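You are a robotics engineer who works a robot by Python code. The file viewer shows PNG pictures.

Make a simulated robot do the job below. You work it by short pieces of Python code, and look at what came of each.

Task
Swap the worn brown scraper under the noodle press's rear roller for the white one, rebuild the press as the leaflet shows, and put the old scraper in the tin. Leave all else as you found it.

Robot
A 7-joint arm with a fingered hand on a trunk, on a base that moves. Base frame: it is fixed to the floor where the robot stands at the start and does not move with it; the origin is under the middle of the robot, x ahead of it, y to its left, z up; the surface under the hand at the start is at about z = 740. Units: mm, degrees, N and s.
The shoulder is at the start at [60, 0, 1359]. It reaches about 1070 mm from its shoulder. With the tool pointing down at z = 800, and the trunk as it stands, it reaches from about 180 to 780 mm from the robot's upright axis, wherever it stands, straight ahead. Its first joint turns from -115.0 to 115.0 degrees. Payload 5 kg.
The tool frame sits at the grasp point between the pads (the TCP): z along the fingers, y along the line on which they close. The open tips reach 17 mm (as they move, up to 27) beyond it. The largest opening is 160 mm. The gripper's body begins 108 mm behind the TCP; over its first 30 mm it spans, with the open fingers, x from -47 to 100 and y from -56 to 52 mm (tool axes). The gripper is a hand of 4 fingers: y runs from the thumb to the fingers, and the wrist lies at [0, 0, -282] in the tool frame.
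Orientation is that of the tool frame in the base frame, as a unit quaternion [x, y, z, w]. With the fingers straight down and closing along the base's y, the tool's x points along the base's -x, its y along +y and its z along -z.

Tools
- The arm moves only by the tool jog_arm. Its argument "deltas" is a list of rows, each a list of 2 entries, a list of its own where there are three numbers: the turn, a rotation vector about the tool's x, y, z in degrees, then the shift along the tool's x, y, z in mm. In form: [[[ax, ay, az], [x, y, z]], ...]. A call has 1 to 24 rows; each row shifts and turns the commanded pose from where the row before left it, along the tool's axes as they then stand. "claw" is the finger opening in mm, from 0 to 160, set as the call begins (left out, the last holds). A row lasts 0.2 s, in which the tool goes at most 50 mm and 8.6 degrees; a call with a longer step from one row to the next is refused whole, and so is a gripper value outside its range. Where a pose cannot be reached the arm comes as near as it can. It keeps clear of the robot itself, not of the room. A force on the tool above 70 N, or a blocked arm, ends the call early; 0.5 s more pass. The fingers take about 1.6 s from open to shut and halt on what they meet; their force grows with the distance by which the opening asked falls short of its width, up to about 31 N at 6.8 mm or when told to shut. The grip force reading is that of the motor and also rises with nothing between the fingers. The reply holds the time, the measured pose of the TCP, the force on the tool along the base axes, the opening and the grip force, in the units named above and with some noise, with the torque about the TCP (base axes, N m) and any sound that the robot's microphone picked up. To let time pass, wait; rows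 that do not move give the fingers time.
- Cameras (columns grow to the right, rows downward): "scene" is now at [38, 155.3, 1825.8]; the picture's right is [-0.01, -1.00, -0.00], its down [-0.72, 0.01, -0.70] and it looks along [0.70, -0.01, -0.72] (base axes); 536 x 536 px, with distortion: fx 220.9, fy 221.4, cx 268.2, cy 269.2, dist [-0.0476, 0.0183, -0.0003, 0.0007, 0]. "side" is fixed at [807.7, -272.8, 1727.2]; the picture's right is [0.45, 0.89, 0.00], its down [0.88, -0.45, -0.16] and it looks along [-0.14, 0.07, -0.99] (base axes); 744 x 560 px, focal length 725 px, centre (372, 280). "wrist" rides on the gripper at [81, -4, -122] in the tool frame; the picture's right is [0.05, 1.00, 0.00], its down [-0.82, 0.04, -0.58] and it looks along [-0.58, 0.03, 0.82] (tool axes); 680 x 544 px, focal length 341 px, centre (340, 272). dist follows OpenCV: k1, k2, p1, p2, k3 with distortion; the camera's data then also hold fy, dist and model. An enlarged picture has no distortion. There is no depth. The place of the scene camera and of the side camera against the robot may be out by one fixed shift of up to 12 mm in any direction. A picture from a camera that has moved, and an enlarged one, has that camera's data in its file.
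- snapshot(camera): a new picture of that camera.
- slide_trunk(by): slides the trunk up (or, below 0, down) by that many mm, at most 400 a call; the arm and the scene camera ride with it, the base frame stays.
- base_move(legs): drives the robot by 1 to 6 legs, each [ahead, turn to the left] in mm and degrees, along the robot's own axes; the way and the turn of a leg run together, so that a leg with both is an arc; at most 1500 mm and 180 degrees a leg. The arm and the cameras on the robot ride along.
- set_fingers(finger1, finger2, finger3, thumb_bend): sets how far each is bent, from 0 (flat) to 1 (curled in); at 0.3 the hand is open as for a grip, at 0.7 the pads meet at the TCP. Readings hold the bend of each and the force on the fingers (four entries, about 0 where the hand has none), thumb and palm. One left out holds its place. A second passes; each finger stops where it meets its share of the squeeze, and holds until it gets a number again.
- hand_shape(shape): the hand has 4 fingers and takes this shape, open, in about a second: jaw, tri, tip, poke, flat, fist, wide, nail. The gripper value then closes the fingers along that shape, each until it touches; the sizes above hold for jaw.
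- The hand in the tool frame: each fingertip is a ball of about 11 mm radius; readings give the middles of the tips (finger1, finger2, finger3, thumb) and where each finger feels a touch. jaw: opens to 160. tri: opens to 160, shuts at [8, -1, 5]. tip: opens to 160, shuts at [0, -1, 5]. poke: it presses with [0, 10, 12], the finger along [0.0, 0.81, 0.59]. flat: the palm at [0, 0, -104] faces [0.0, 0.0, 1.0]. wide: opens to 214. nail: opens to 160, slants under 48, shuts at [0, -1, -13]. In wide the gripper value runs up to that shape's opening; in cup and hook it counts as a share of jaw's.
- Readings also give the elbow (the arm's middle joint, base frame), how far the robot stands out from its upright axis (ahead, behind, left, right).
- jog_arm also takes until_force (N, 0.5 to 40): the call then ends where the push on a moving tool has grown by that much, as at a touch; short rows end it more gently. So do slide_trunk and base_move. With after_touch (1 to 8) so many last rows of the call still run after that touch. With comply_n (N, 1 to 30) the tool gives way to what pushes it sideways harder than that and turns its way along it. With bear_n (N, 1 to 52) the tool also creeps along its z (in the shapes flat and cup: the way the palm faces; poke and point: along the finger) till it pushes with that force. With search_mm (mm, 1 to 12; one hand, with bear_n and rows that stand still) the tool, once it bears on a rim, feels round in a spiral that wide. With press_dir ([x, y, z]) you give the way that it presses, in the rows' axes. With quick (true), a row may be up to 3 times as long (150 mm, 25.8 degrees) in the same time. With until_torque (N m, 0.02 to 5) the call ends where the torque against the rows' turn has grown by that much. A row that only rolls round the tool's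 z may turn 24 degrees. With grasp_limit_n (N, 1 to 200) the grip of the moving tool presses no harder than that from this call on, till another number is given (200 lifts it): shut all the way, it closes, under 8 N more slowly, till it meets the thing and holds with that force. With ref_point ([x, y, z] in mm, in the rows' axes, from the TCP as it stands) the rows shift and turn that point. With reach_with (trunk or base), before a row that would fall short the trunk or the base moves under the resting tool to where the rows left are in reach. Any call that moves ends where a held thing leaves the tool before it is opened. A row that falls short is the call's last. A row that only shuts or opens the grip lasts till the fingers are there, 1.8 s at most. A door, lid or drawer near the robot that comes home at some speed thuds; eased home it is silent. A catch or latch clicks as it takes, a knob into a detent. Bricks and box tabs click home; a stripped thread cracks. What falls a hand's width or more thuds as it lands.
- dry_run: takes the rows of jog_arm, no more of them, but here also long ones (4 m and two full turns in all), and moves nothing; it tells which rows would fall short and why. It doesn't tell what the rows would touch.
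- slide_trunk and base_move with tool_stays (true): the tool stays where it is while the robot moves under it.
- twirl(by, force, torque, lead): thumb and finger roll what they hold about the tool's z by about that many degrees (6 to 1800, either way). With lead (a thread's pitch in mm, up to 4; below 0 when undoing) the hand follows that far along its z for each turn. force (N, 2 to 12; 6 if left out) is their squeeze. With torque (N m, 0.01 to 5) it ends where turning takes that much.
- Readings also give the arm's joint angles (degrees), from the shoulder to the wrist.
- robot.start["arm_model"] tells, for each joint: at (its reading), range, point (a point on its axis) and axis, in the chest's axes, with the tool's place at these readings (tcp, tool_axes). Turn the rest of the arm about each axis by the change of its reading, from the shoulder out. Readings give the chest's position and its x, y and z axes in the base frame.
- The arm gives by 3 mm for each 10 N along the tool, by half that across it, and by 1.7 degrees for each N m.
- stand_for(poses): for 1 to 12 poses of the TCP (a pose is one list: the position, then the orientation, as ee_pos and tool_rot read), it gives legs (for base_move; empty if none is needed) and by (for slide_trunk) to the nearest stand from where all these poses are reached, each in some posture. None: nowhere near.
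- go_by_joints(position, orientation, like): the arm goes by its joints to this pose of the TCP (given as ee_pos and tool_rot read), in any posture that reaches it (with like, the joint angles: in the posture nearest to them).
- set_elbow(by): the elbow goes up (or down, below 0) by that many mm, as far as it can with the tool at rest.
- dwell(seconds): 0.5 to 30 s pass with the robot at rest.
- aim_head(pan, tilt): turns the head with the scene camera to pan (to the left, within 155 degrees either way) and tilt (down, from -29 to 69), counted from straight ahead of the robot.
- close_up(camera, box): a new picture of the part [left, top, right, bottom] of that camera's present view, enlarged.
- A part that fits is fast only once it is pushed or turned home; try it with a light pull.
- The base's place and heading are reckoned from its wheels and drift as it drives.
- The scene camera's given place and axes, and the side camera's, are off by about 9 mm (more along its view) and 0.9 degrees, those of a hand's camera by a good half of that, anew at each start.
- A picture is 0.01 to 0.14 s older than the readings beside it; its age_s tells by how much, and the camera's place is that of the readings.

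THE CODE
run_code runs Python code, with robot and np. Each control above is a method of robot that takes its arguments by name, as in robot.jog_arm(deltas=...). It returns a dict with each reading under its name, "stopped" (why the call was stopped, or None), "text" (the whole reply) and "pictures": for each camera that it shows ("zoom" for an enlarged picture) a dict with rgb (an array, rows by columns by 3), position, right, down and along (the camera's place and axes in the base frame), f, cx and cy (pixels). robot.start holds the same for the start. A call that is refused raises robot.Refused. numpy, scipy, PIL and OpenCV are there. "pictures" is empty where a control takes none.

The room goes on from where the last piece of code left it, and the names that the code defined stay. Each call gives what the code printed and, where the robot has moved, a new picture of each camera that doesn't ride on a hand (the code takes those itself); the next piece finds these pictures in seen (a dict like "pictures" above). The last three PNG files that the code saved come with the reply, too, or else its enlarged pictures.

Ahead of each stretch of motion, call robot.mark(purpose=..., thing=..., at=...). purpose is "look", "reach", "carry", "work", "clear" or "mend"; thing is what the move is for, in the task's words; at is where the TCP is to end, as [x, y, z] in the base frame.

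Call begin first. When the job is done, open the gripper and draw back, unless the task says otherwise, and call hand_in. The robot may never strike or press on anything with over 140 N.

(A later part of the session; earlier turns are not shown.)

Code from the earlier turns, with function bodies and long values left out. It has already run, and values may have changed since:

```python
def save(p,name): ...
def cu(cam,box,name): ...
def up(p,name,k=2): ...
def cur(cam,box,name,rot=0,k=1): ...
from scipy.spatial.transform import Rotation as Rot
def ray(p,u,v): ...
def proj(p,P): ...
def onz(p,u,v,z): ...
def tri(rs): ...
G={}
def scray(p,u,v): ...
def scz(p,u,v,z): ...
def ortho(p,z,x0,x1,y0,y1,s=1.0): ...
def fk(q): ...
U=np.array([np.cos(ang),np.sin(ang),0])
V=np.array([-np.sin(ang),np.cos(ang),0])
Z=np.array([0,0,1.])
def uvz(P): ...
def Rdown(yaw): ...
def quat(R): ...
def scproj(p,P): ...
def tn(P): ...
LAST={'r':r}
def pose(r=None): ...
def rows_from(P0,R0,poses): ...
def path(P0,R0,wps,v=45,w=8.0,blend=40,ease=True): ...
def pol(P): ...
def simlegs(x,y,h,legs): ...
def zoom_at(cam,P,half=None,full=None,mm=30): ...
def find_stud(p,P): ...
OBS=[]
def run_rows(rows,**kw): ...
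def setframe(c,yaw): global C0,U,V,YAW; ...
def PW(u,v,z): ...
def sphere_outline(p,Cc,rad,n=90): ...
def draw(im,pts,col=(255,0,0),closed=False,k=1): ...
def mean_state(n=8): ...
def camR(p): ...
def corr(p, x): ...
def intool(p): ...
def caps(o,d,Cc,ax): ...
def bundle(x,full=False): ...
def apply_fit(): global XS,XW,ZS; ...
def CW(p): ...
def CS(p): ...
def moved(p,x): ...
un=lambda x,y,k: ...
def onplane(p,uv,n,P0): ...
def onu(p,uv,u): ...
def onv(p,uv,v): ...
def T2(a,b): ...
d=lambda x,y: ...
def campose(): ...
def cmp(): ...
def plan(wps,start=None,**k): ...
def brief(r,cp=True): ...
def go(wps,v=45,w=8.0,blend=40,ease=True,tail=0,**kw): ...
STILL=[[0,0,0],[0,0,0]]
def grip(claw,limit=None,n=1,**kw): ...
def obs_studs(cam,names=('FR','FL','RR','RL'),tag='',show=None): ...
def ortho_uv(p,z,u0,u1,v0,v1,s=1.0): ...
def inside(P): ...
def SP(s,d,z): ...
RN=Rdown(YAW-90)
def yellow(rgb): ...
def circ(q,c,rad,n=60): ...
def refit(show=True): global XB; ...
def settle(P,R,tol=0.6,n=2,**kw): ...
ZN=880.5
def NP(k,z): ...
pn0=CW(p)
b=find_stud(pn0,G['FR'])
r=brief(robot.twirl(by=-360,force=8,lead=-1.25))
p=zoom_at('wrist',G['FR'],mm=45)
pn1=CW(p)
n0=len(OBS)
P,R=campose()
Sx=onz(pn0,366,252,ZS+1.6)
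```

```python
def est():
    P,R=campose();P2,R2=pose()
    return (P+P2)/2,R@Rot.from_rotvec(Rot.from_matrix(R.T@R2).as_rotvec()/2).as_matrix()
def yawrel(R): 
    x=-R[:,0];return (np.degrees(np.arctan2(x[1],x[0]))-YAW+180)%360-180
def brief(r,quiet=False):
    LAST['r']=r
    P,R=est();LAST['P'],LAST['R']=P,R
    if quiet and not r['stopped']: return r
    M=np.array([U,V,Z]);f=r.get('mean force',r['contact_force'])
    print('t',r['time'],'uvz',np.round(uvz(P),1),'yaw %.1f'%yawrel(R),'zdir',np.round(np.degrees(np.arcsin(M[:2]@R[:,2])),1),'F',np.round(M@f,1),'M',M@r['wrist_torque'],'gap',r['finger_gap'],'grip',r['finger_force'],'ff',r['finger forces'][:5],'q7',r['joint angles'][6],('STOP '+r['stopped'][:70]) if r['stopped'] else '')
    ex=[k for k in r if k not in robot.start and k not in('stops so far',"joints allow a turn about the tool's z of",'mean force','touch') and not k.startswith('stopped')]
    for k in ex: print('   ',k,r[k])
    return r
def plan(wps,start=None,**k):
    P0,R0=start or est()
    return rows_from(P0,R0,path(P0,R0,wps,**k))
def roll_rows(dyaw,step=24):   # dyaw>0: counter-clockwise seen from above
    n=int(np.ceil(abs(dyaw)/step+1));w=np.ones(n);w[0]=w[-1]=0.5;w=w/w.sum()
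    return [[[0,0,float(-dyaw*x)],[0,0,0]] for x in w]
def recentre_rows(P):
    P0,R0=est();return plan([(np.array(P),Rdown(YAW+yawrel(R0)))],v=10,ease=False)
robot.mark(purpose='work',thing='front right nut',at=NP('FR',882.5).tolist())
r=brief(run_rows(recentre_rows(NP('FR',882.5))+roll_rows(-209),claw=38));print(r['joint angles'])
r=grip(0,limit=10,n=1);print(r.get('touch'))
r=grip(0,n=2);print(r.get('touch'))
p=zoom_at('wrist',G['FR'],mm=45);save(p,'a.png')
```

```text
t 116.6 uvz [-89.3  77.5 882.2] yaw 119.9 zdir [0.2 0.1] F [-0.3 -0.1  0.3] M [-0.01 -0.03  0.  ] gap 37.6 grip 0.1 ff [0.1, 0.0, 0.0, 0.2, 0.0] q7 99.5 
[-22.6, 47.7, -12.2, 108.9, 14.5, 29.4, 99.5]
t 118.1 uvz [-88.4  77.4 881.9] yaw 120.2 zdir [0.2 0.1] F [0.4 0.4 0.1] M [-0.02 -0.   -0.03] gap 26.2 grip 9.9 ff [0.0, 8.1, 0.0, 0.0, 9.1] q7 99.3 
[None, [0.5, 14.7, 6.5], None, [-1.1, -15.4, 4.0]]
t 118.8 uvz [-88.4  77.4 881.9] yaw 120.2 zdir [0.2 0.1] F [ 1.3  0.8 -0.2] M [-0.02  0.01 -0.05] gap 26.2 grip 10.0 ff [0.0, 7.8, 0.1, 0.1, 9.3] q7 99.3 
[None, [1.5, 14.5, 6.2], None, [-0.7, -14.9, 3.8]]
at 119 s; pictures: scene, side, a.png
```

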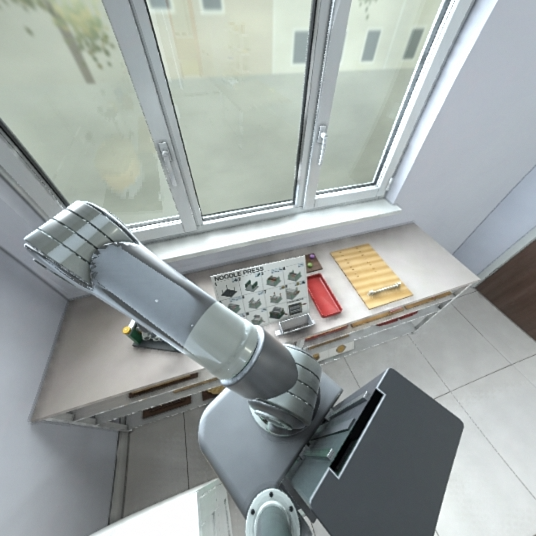

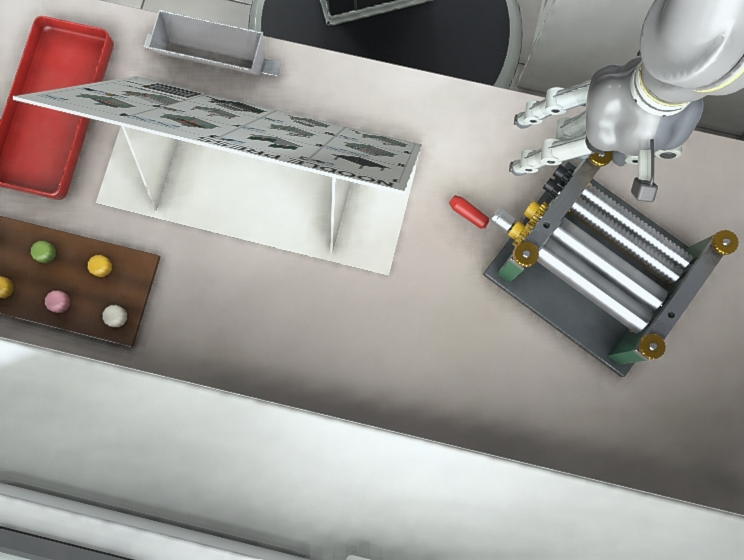

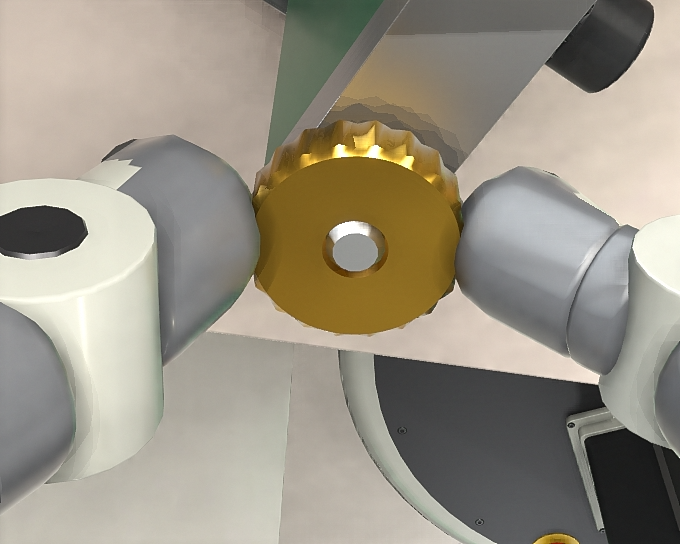

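```python
r=brief(robot.jog_arm(deltas=roll_rows(300),bear_n=1.5,press_dir=[0,0,-1]));print(r['joint angles'],r['elbow'],r.get('touch'))
p=zoom_at('wrist',G['FR'],mm=45);save(p,'a.png')
```

```text
t 123.5 uvz [-88.8  78.  883.5] yaw 60.8 zdir [0.2 0.1] F [ 4.   0.3 -0.8] M [ 0.03 -0.   -0.02] gap 25.3 grip 9.7 ff [0.0, 7.9, 0.1, 0.0, 10.1] q7 -142.5 
[19.5, 55.9, 39.3, 108.9, -69.8, 44.0, -142.5] [465.6, -53.7, 1462.1] [None, [-0.4, 15.5, 6.6], None, [-1.0, -14.5, 3.7]]
at 124 s; pictures: scene, side, a.png
```

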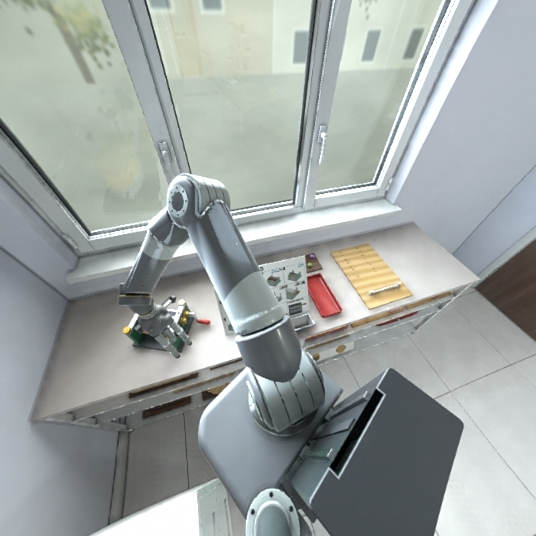

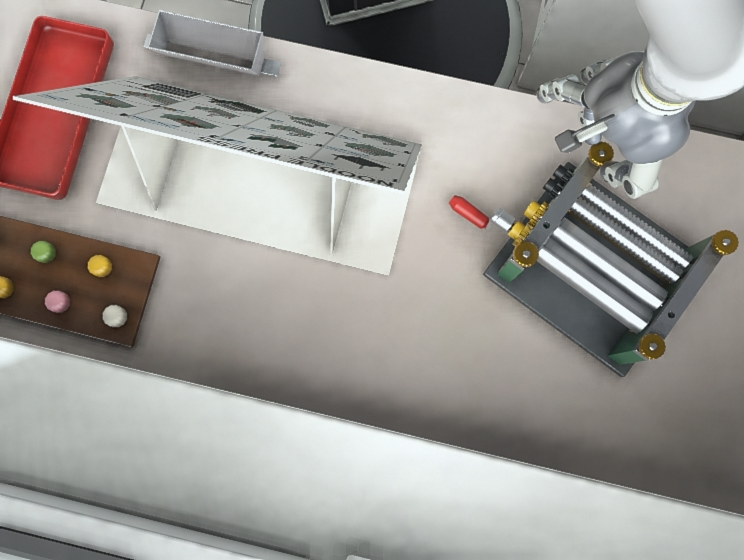

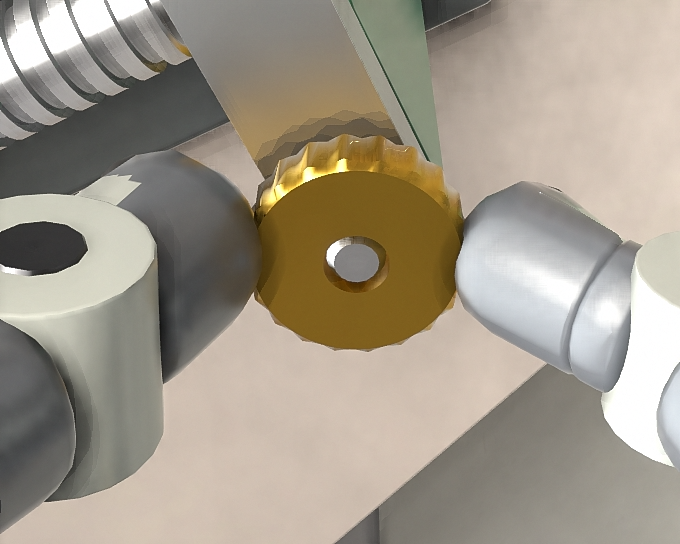

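```python
def undo_strokes(k,nmax,sweep=300,first_back=None,pull=2.0):
    for i in range(nmax):
        back=sweep if (i or first_back is None) else first_back
        if back:
            P0,R0=est();tgt=NP(k,P0[2]-0.3)
            fix=rows_from(P0,R0,[(P0+(tgt-P0)*[0.6,0.6,1],R0)])
            r=brief(run_rows([STILL]+fix+roll_rows(-back),claw=37),True)
            if r['stopped']: return 'stopped'
        r=brief(robot.jog_arm(deltas=[STILL],claw=0,grasp_limit_n=10),True);z0=LAST['P'][2]
        if not 22<r['finger_gap']<30: print('gap',r['finger_gap']);return 'gap'
        r=brief(robot.jog_arm(deltas=roll_rows(sweep),bear_n=pull,press_dir=[0,0,-1]))
        if r['stopped']: return 'stopped'
        if LAST['P'][2]-z0>4.5: return 'free'
    return 'more'
print(undo_strokes('FR',4))
p=zoom_at('wrist',LAST['P']-[0,0,5],mm=45);save(p,'a.png')
```

```text
t 134.2 uvz [-89.4  78.3 886.2] yaw 60.5 zdir [0.2 0.1] F [ 2.3  1.4 -2.4] M [ 0.05 -0.08  0.  ] gap 21.1 grip 9.8 ff [0.0, 8.4, 0.1, 0.0, 10.0] q7 -143.0 
t 145.1 uvz [-88.9  78.  888.6] yaw 60.7 zdir [ 0.1 -0.1] F [ 1.4  3.4 -0.6] M [-0.03 -0.05  0.  ] gap 22.8 grip 10.0 ff [0.0, 9.2, 0.0, 0.0, 8.4] q7 -143.7 
t 154.1 uvz [-87.7  80.8 896.7] yaw -60.8 zdir [0.6 0.1] F [4.1 2.5 0.1] M [ 0.07 -0.06 -0.01] gap 16.6 grip 9.8 ff [0.0, 5.4, 0.1, 0.0, 0.8] q7 -39.1 STOP stopped in row 10: the held thing left the tool; the commanded pose is
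stopped
at 154 s; pictures: scene, side, a.png
```

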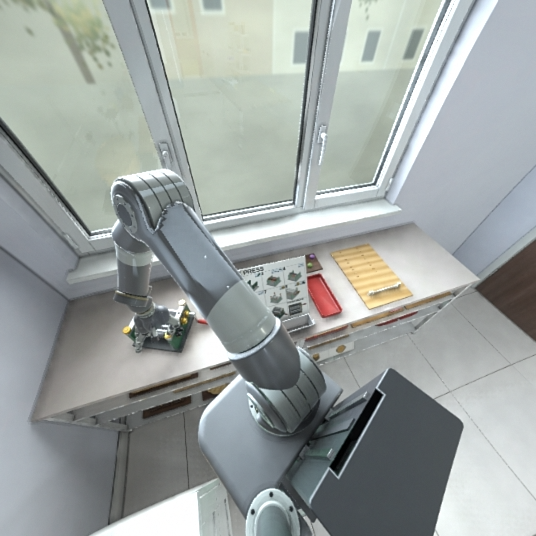

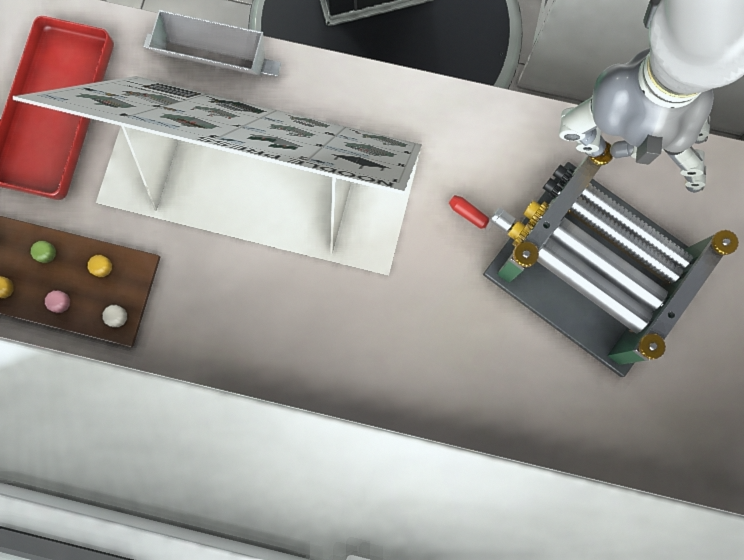

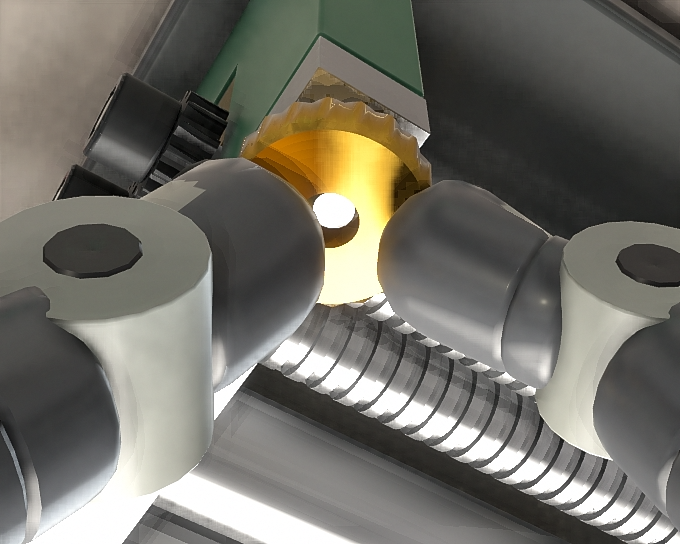

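```python
TURN={'FR':1430,'FL':0,'RR':0,'RL':0};PITCH=1.25
def zgrip(k): return max(880.3,877.4+TURN[k]/360*PITCH+1.5)
def stroke_rows(dyaw,rise):
    n=int(np.ceil((abs(dyaw)-16)/24));a=(abs(dyaw)-16)/n;s=-np.sign(dyaw)
    e=[[0,0,float(8*s)],[0,0,float(-rise/2)]]
    return [e]+[[[0,0,float(a*s)],[0,0,0]]]*n+[e]
def regrip(k,yaw_to,cur=None,claw=37,gain=0.7):
    """open, roll to yaw_to (unwrapped, relative to the press) and centre on the nut"""
    P0,R0=est();y=yawrel(R0)
    if cur is not None: y+=360*round((cur-y)/360)
    tgt=NP(k,zgrip(k));d=(tgt-P0)*[gain,gain,1]
    R1=R0@Rot.from_rotvec(0.6*Rot.from_matrix(R0.T@Rdown(YAW+y)).as_rotvec()).as_matrix()
    rows=[STILL]+plan([(P0+d,R1)],start=(P0,R0),v=12,ease=False)+roll_rows(yaw_to-y)
    return brief(run_rows(rows,claw=claw),True)
def undo(k,nmax,cur,lo=-240,hi=60,test_from=0,skip_first=False):
    for i in range(nmax):
        if not(skip_first and i==0):
            r=regrip(k,lo,cur)
            if r['stopped']: return 'stopped'
        r=brief(robot.jog_arm(deltas=[STILL],claw=0,grasp_limit_n=10),True)
        if not 23<r['finger_gap']<30: print('gap',r['finger_gap']);return 'gap'
        TURN[k]+=hi-lo;cur=hi;test=TURN[k]>=test_from
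        rows=stroke_rows(hi-lo,(hi-lo)/360*PITCH)+([[[0,0,0],[0,0,-2.0]],STILL,STILL] if test else [])
        r=brief(robot.jog_arm(deltas=rows))
        if r['stopped']: return 'stopped'
        if test and r['mean force'][2]>-1.2: return 'free?'
    return 'more'
print(undo('FR',2,-61),TURN)
p=zoom_at('wrist',LAST['P']-[0,0,5],mm=45);save(p,'a.png')
```

```text
gap 23.0
gap {'FR': 1430, 'FL': 0, 'RR': 0, 'RL': 0}
at 159 s; pictures: scene, side, a.png
```

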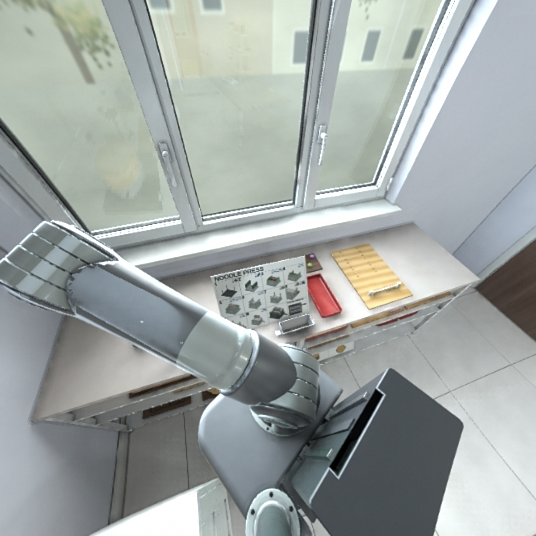

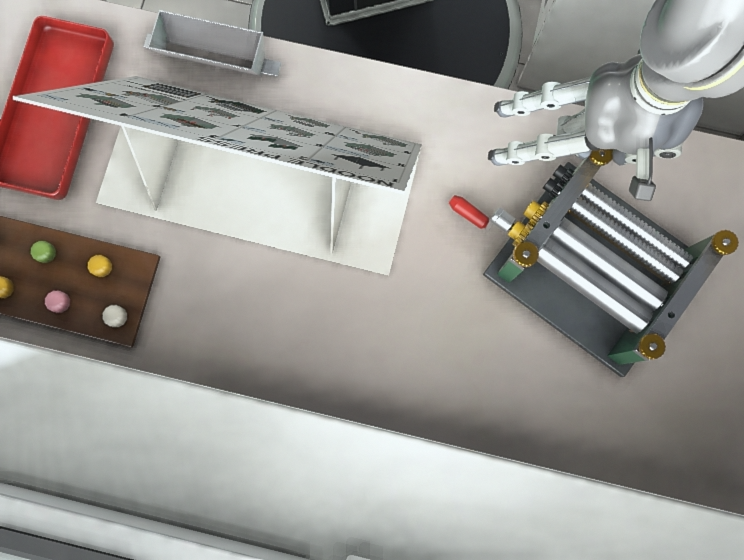

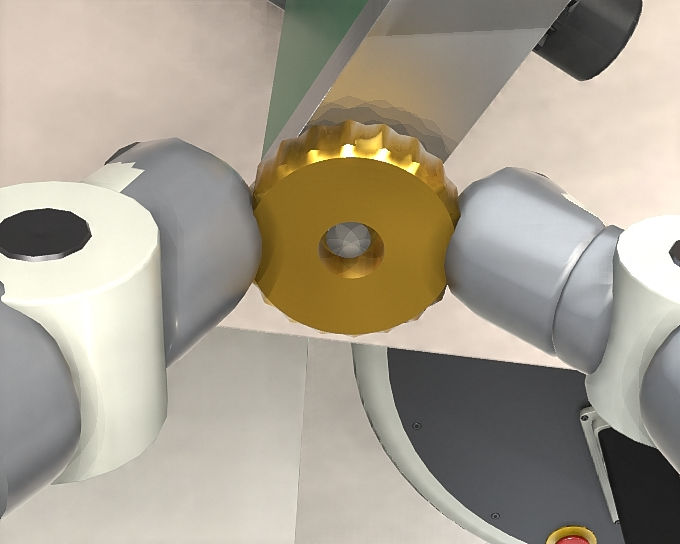

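```python
r=LAST['r'];brief(r);print(r['fingertips'],r.get('touch'),r['bend'],r['joint angles'],r['elbow'])
```

```text
t 159.4 uvz [-90.8  77.2 885.3] yaw 119.3 zdir [-0.   0.1] F [0.5 0.1 0. ] M [ 0.03 -0.01  0.01] gap 23.0 grip 9.8 ff [0.1, 6.6, 0.0, 0.1, 7.2] q7 87.7 
[[30.3, 120.0, -10.2], [0.4, 20.4, 6.3], [-29.6, 119.7, -10.2], [-0.9, -25.2, 3.9]] [None, [0.2, 12.3, 6.0], None, [0.6, -14.6, 3.4]] [0.06, 0.65, 0.06, 0.63] [-30.5, 49.3, -21.9, 109.0, 27.9, 33.4, 87.7] [473.3, 188.0, 1496.9]
at 159 s; pictures: none, as the robot has not moved
```

```python
def undo(k,nmax,cur,lo=-240,hi=60,test_from=0,skip_first=0):
    for i in range(nmax):
        if not(skip_first and i==0):
            r=regrip(k,lo,cur)
            if r['stopped']: return 'stopped'
        if not(skip_first==2 and i==0):
            r=brief(robot.jog_arm(deltas=[STILL],claw=0,grasp_limit_n=10),True)
            if not 20<r['finger_gap']<30: print('gap',r['finger_gap']);return 'gap'
        TURN[k]+=hi-lo;cur=hi;test=TURN[k]>=test_from
        rows=stroke_rows(hi-lo,(hi-lo)/360*PITCH)+([[[0,0,0],[0,0,-2.5]],STILL,STILL] if test else [])
        r=brief(robot.jog_arm(deltas=rows))
        if r['stopped']: return 'stopped'
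        if test and r['mean force'][2]>-1.2: return 'free?'
    return 'more'
print(undo('FR',2,-240,skip_first=2),TURN)
p=zoom_at('wrist',LAST['P']-[0,0,5],mm=45);save(p,'a.png')
```

```text
t 162.9 uvz [-91.1  78.4 888. ] yaw 59.7 zdir [0.2 0. ] F [ 1.5  1.1 -1. ] M [-0.02  0.01 -0.05] gap 22.2 grip 9.5 ff [0.0, 10.0, 0.0, 0.0, 10.3] q7 -142.8 
free? {'FR': 1730, 'FL': 0, 'RR': 0, 'RL': 0}
at 163 s; pictures: scene, side, a.png
```

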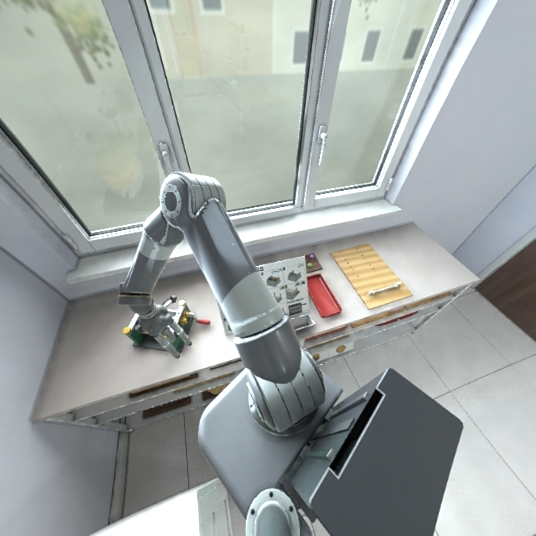

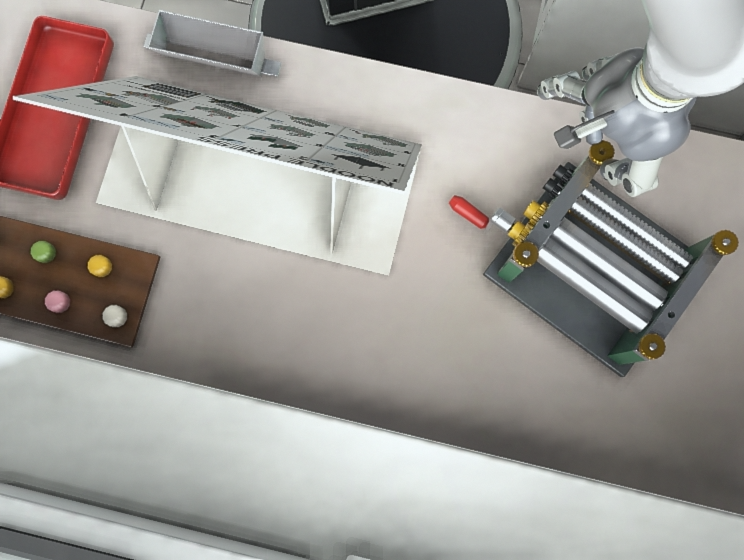

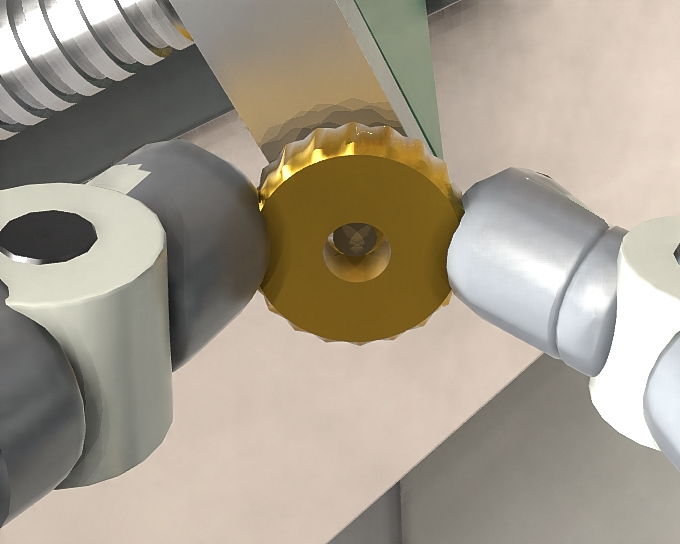

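```python
P0,R0=est()
r=go([(NP('FR',902),R0)],v=3,ease=False,until_force=3,tail=2)
p=zoom_at('wrist',LAST['P']-[0,0,5],mm=45);save(p,'a.png')
p=zoom_at('side',LAST['P']-[0,0,15],mm=30);save(p,'b.png')
```

```text
t 164.6 uvz [-89.2  77.5 903.5] yaw 59.5 zdir [0.2 0. ] F [ 0.2  0.3 -0.4] M [ 0.04 -0.03  0.04] gap 22.2 grip 9.8 ff [0.0, 10.2, 0.1, 0.0, 10.2] q7 -144.2
at 165 s; pictures: scene, side, a.png, b.png
```

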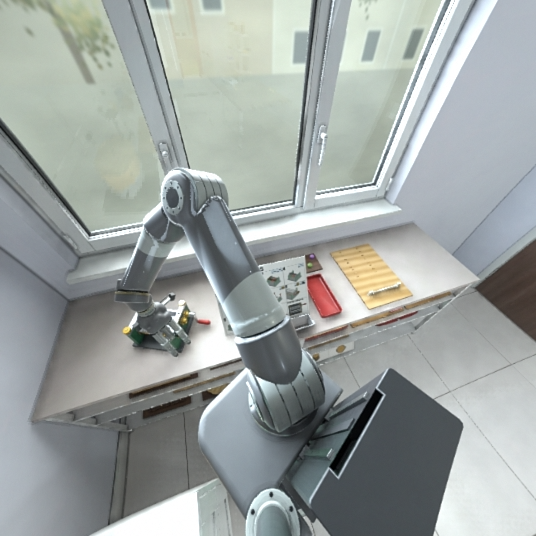

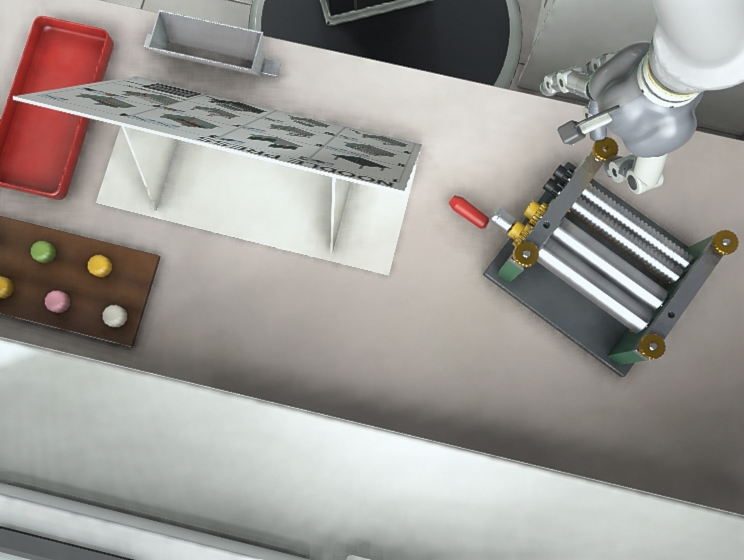

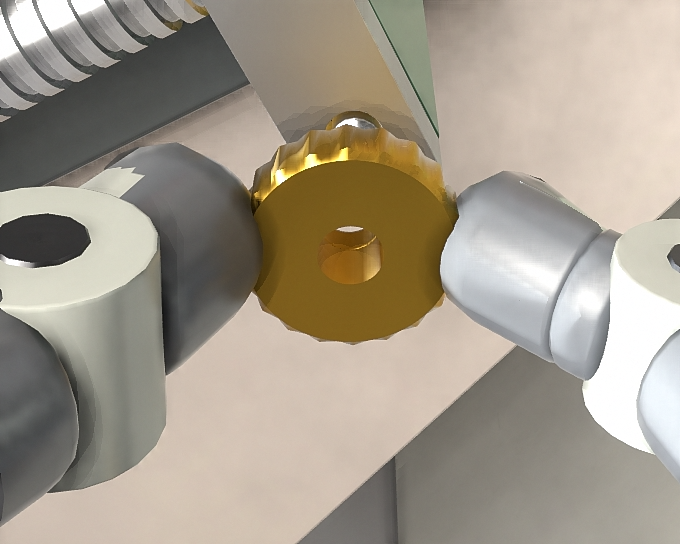

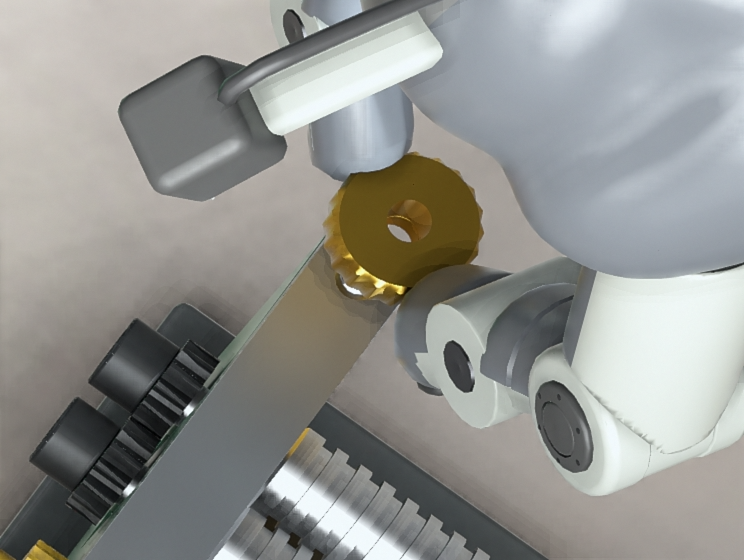

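```python
NPL={'FR':(136,88,12),'RR':(100,88,20),'FL':(64,88,24),'RL':(28,88,24)}
NUT={}
def put_nut(k):
    s,d,y=NPL[k];Rr=Rdown(YAW+y);P0,R0=est()
    robot.mark(purpose='carry',thing='nut '+k,at=SP(s,d,758).tolist())
    top=max(P0[2],905)
    wps=[(np.r_[P0[:2],top+8],R0),(SP(s+5,d-5,top+5),Rr),(SP(s,d,830),Rr),(SP(s,d,767),Rr)]
    r=go(wps,blend=25)
    if r['stopped']: return r
    r=go([(SP(s,d,752),Rr)],v=2.5,ease=False,until_force=1.5)
    r=grip(38,n=1)
    NUT[k]=dict(P=LAST['P'].copy(),R=LAST['R'].copy(),pic=zoom_at('wrist',LAST['P']-[0,0,5],mm=45));return r
put_nut('FR');save(NUT['FR']['pic'],'a.png')
```

```text
t 167.2 uvz [-178.1   73.1  764.6] yaw 12.2 zdir [-0.2  0.1] F [ 0.7  1.  -0.1] M [ 0.03  0.01 -0.01] gap 22.2 grip 10.2 ff [0.0, 10.0, 0.0, 0.0, 10.0] q7 -78.0 
t 168.6 uvz [-178.2   75.4  758.5] yaw 12.1 zdir [-0.2  0. ] F [-0.2  0.1  1.1] M [-0.04  0.03  0.01] gap 22.3 grip 10.0 ff [0.0, 10.5, 0.1, 0.1, 11.1] q7 -76.7 STOP stopped in row 5: the force on the tool changed by as much as was aske
t 170.1 uvz [-178.    75.3  759.3] yaw 11.6 zdir [-0.2  0. ] F [-0.  -0.1  0.6] M [ 0.03 -0.03  0.03] gap 39.1 grip 0.1 ff [0.0, 0.0, 0.0, 0.0, 0.0] q7 -76.4
at 170 s; pictures: scene, side, a.png
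```

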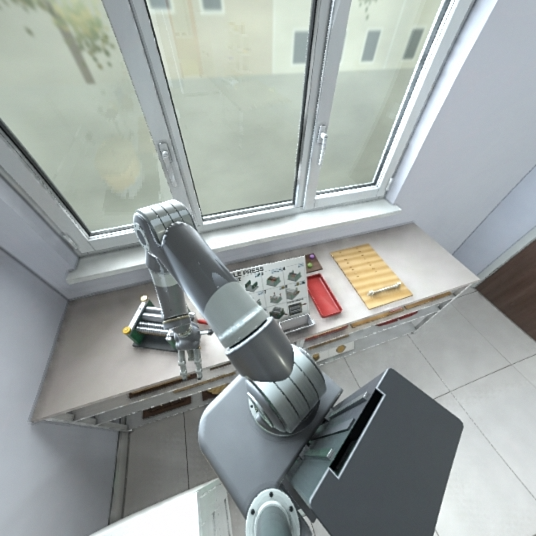

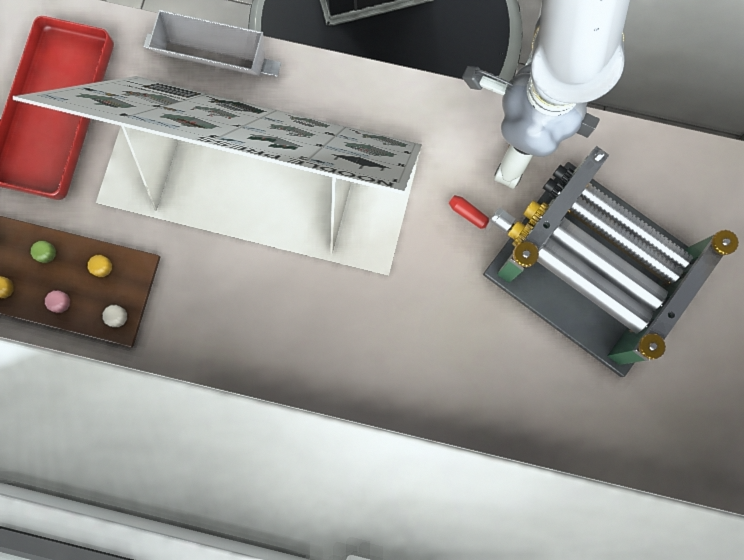

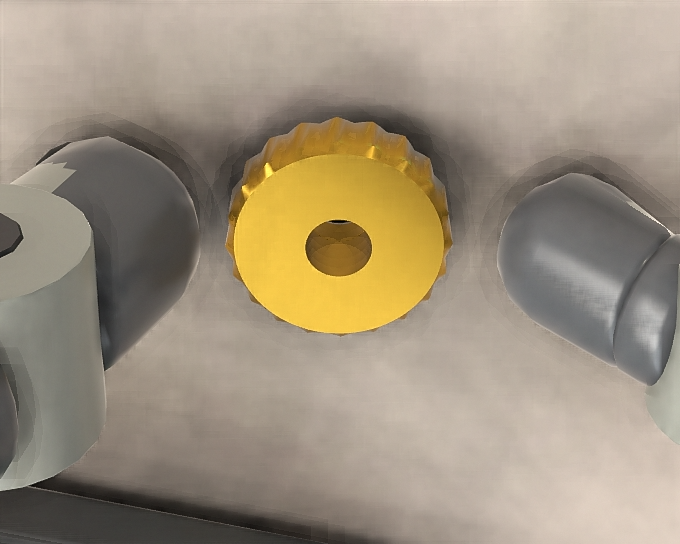

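```python
def to_nut(k,yaw=-90,z=None):
    P0,R0=est();Rr=Rdown(YAW+yaw);z=z or zgrip(k)
    robot.mark(purpose='clear',thing='nut',at=np.r_[P0[:2],860].tolist())
    robot.mark(purpose='reach',thing='nut '+k,at=NP(k,z).tolist())
    wps=[(np.r_[P0[:2],850],R0),(np.r_[P0[:2]+0.1*(G[k][:2]-P0[:2]),925],Rdown(YAW+yawrel(R0)*0.8+yaw*0.2)),(NP(k,925),Rr),(NP(k,z+16),Rr)]
    r=go(wps,blend=20,claw=42)
    if r['stopped']: return r
    return go([(NP(k,z),Rr)],v=10)
r=to_nut('FL')
n0=len(OBS);obs_studs('wrist',names=('FL',),tag='nFL');del OBS[n0:]
p=zoom_at('wrist',LAST['P']-[0,0,5],mm=45);save(p,'a.png')
```

```text
t 174.0 uvz [ 88.6  77.5 895.8] yaw -89.9 zdir [0.1 0.2] F [ 1.2 -0.2 -0.2] M [-0.    0.02  0.03] gap 41.8 grip 0.2 ff [0.1, 0.1, 0.0, 0.0, 0.0] q7 -23.7 
t 175.0 uvz [ 91.2  78.8 881.4] yaw -89.9 zdir [ 0.1 -0.4] F [-0.8  1.1  0.4] M [0.02 0.   0.03] gap 41.8 grip 0.0 ff [0.0, 0.0, 0.0, 0.0, 0.1] q7 -22.8 
wrist FL [ 89.76  78.42 877.85] 46
at 175 s; pictures: scene, side, a.png
```

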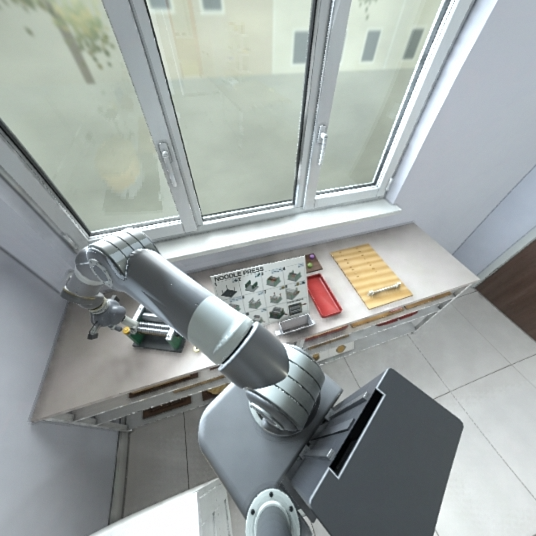

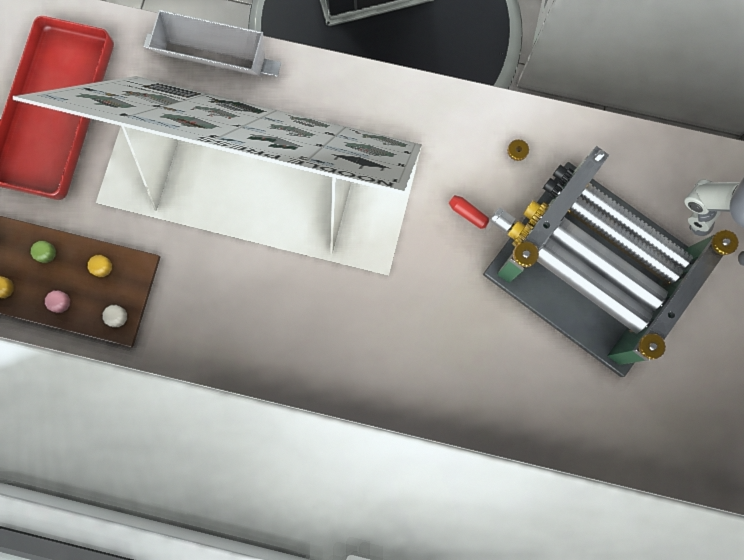

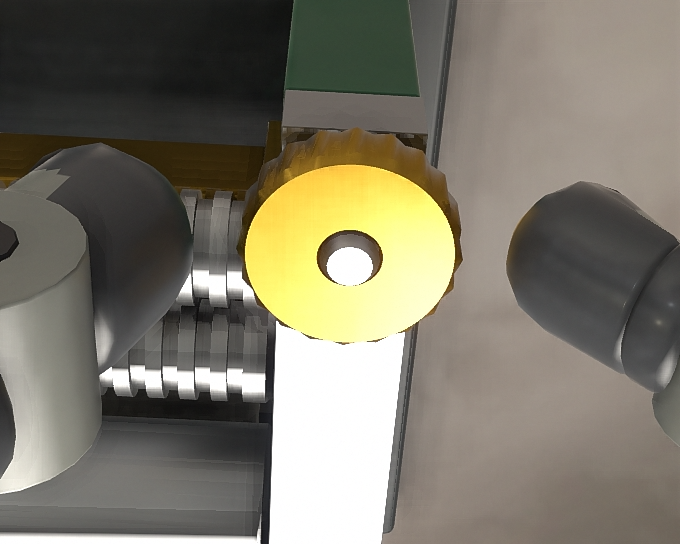

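```python
robot.mark(purpose='work',thing='front left nut',at=NP('FL',886).tolist())
res=undo('FL',1,-90,lo=-90,hi=45,test_from=9999,skip_first=1);print(res,TURN)
if res=='more': res=undo('FL',2,45,lo=-255,hi=45,test_from=9999);print(res,TURN,LAST['r']['joint angles'])
p=zoom_at('wrist',LAST['P']-[0,0,5],mm=45);save(p,'a.png')
```

```text
t 178.3 uvz [ 74.9  76.7 881.4] yaw 7.2 zdir [-1.8 -0.6] F [-3.9  1.6  5.1] M [-0.03 -0.06  0.06] gap 16.9 grip 9.8 ff [0.0, 6.7, 0.0, 0.0, 6.7] q7 -111.3 STOP stopped in row 7: the held thing left the tool; the commanded pose is 
stopped {'FR': 1730, 'FL': 135, 'RR': 0, 'RL': 0}
at 178 s; pictures: scene, side, a.png
```

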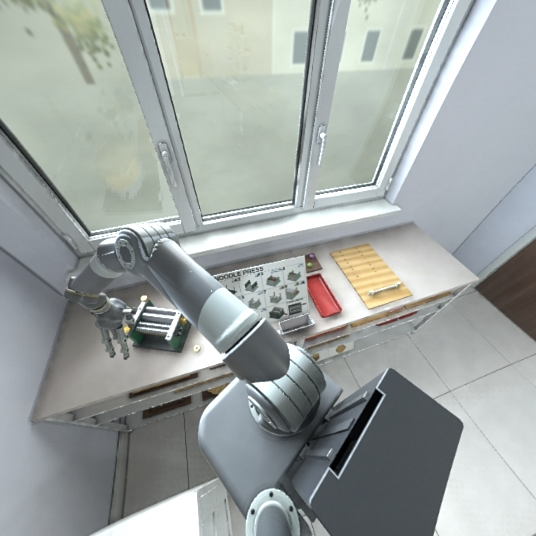

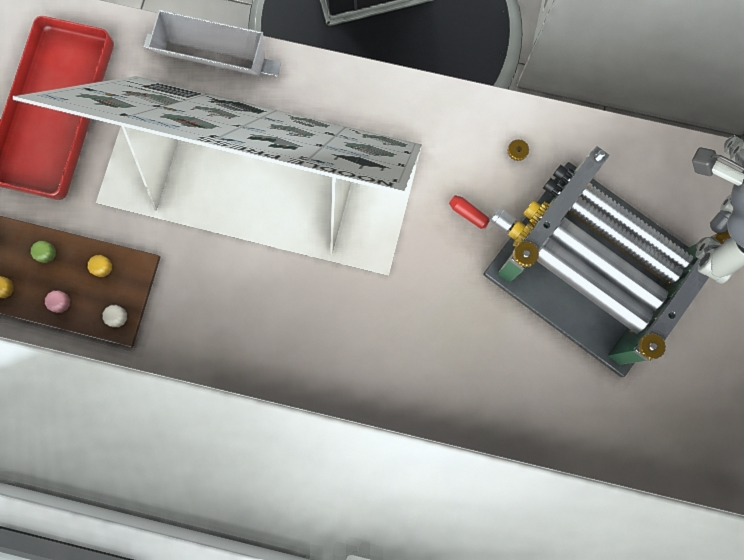

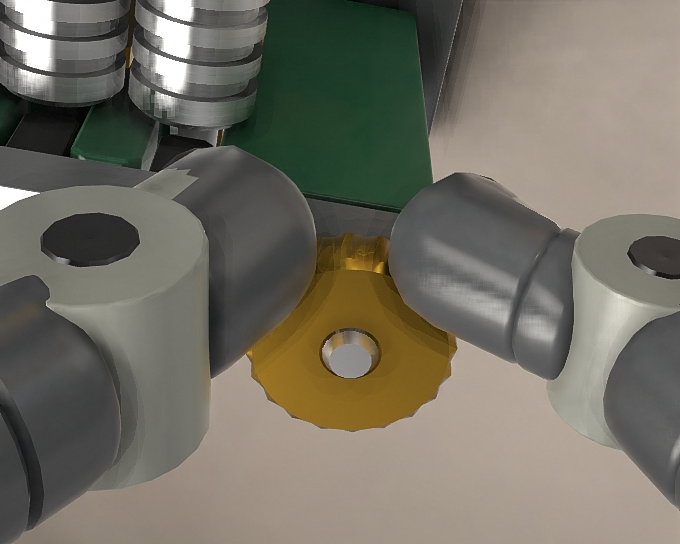

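```python
n0=len(OBS);obs_studs('side',names=('RR','RL'),tag='chk');del OBS[n0:]
TURN['FL']=100
def ramp(total,step):
    n=int(np.ceil(abs(total)/step+2));w=np.ones(n);w[0]=w[-1]=1/3;w[1]=w[-2]=2/3
    return w/w.sum()
def roll_rows(dyaw,step=14): return [[[0,0,float(-dyaw*x)],[0,0,0]] for x in ramp(dyaw,step)]
def stroke_rows(dyaw,rise,step=13):
    rows=roll_rows(dyaw,step);rows[0][1][2]=rows[-1][1][2]=float(-rise/2);return rows
robot.mark(purpose='mend',thing='front left nut',at=NP('FL',881).tolist())
P0,R0=est()
r=brief(run_rows([STILL]+plan([(NP('FL',881),Rdown(YAW+7))],v=8),claw=40))
robot.mark(purpose='work',thing='front left nut',at=NP('FL',886).tolist())
r=brief(run_rows(roll_rows(-247),until_force=8));print(r['joint angles'])
p=zoom_at('wrist',LAST['P']-[0,0,5],mm=45);save(p,'a.png')
```

```text
side RR [-90.   -77.82 877.85] 49
side RL [ 90.15 -78.04 877.85] 54
t 181.3 uvz [ 89.   75.  881.5] yaw 6.3 zdir [-0.1 -0.6] F [-1.5 -1.8  8.9] M [-0.36 -0.04 -0.1 ] gap 41.8 grip 0.0 ff [0.0, 0.0, 0.0, 0.0, 8.2] q7 -110.5 
t 184.7 uvz [ 94.2  77.6 879.8] yaw -155.2 zdir [0.3 0.2] F [ 2.1  0.  -0.7] M [ 0.03 -0.09  0.07] gap 38.8 grip 0.1 ff [0.0, 2.8, 0.0, 0.1, 0.0] q7 33.1 STOP stopped in row 15: the force on the tool changed by as much as was ask
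[-18.1, 64.3, 1.6, 69.4, -15.8, 53.9, 33.1]
at 185 s; pictures: scene, side, a.png
```

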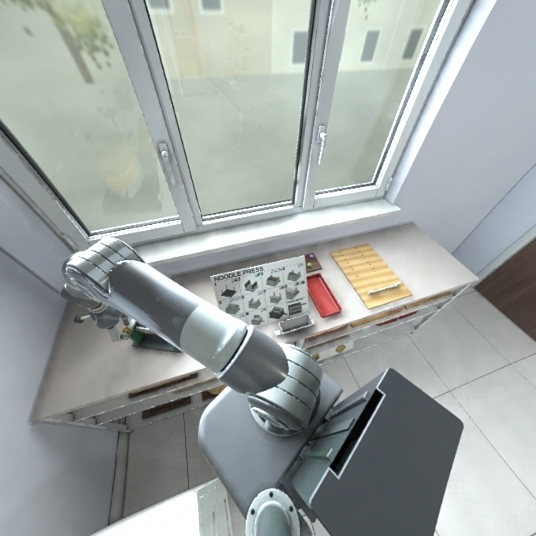

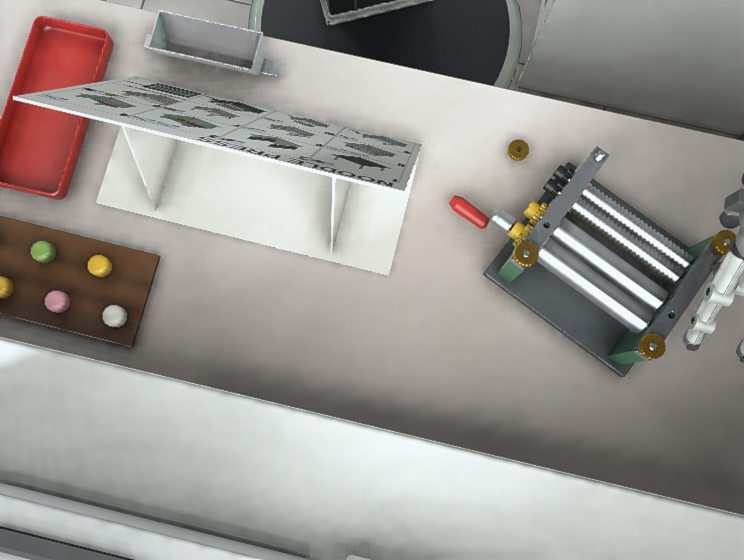

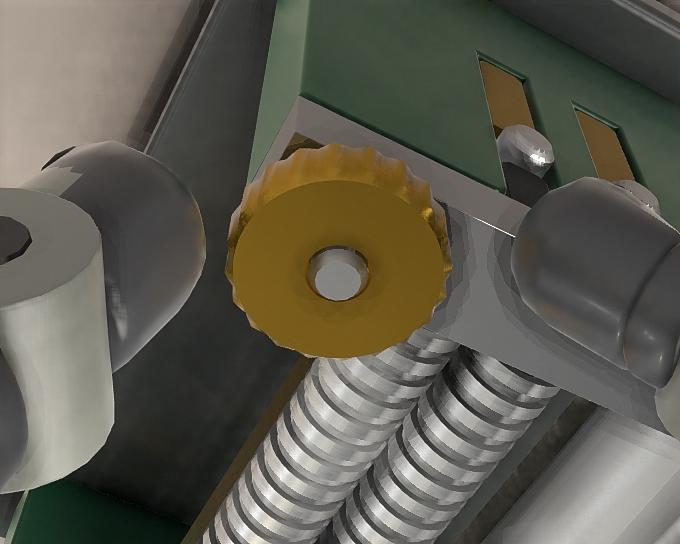

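```python
def ntop(k): return 877.4+TURN[k]/360*PITCH
def regrip(k,yaw_to,cur,z,claw=36,gain=0.8):
    P0,R0=est();y=yawrel(R0);y+=360*round((cur-y)/360)
    tgt=NP(k,z);d=(tgt-P0)*[gain,gain,1]
    R1=R0@Rot.from_rotvec(0.6*Rot.from_matrix(R0.T@Rdown(YAW+y)).as_rotvec()).as_matrix()
    rows=[STILL]+plan([(P0+d,R1)],start=(P0,R0),v=12,ease=False)+(roll_rows(yaw_to-y,17) if abs(yaw_to-y)>2 else [])
    return brief(run_rows(rows,claw=claw),True)
def stroke(k,lo,hi,cur,z,test=False,first=False):
    if not first:
        r=regrip(k,lo,cur,z)
        if r['stopped']: return 'stopped'
    r=brief(robot.jog_arm(deltas=[STILL],claw=0,grasp_limit_n=10),True)
    if not 19<r['finger_gap']<30: print('gap',r['finger_gap']);return 'gap'
    TURN[k]+=hi-lo
    rise=(hi-lo)/360*PITCH*(1 if z-ntop(k)<3.5 else 0.5)
    rows=stroke_rows(hi-lo,rise,14.5 if not test else 17)+([[[0,0,0],[0,0,-2.5]],STILL,STILL] if test else [])
    r=brief(run_rows(rows,until_force=12))
    if r['stopped']: return 'stopped'
    if test and r['mean force'][2]>-1.5: return 'free?'
    return 'more'
res='more';cur=-155
for i in range(3):
    res=stroke('FL',-148,-30,cur,881.3);cur=-30
    if res!='more':break
print(res,TURN)
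p=zoom_at('wrist',LAST['P']-[0,0,5],mm=45);save(p,'a.png')
```

```text
gap 32.9
gap {'FR': 1730, 'FL': 100, 'RR': 0, 'RL': 0}
at 192 s; pictures: scene, side, a.png
```

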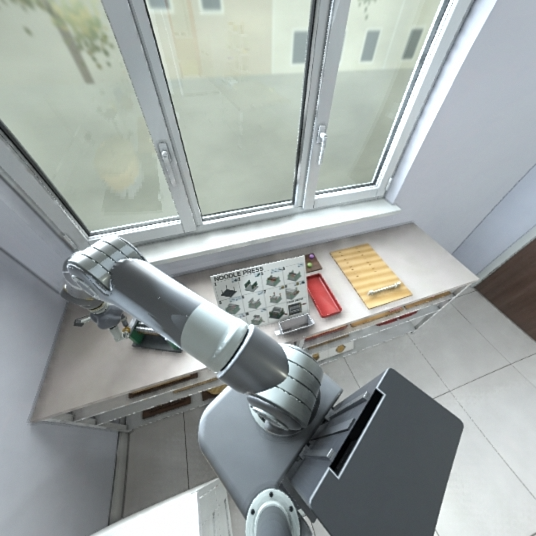

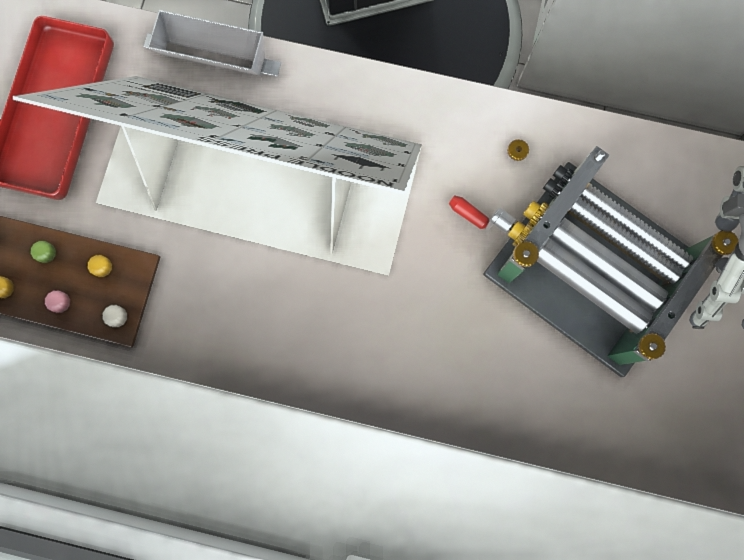

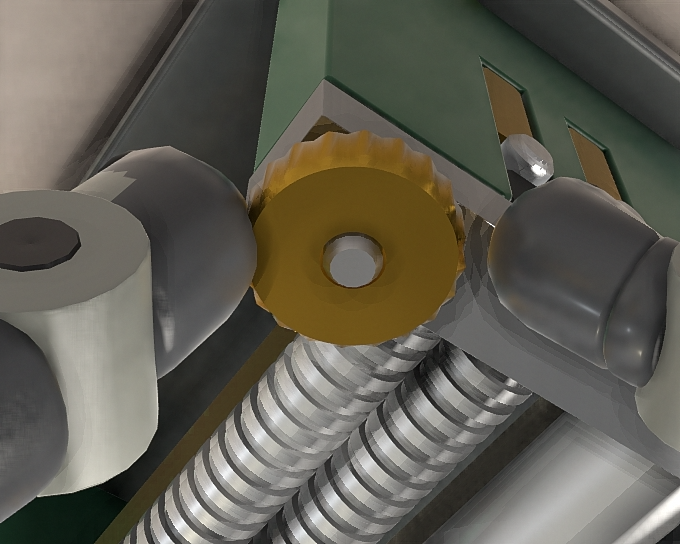

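```python
r=LAST['r'];brief(r);P,R=est();print(r['fingertips'],r.get('touch'),r['bend'])
print([uvz(P+R@np.array(t)) for t in r['touch'] if t is not None])
p=zoom_at('side',P-[0,0,5],mm=40);save(p,'a.png')
```

```text
t 191.3 uvz [ 91.2  78.3 879.9] yaw -147.6 zdir [0.3 0. ] F [ 3.4  1.1 -1. ] M [-0.08 -0.16  0.23] gap 32.9 grip 9.4 ff [0.0, 9.1, 0.0, 0.0, 6.1] q7 27.1 
[[29.8, 95.0, 4.5], [-0.2, 27.7, 6.5], [-29.9, 95.1, 4.6], [-0.4, -26.1, 3.1]] [None, [-6.3, 27.1, 18.1], None, [-2.4, -15.5, 2.5]] [0.27, 0.61, 0.27, 0.63]
[array([100.52,  52.04, 861.88]), array([ 80.9 ,  90.09, 877.39])]
at 195 s; pictures: a.png
```

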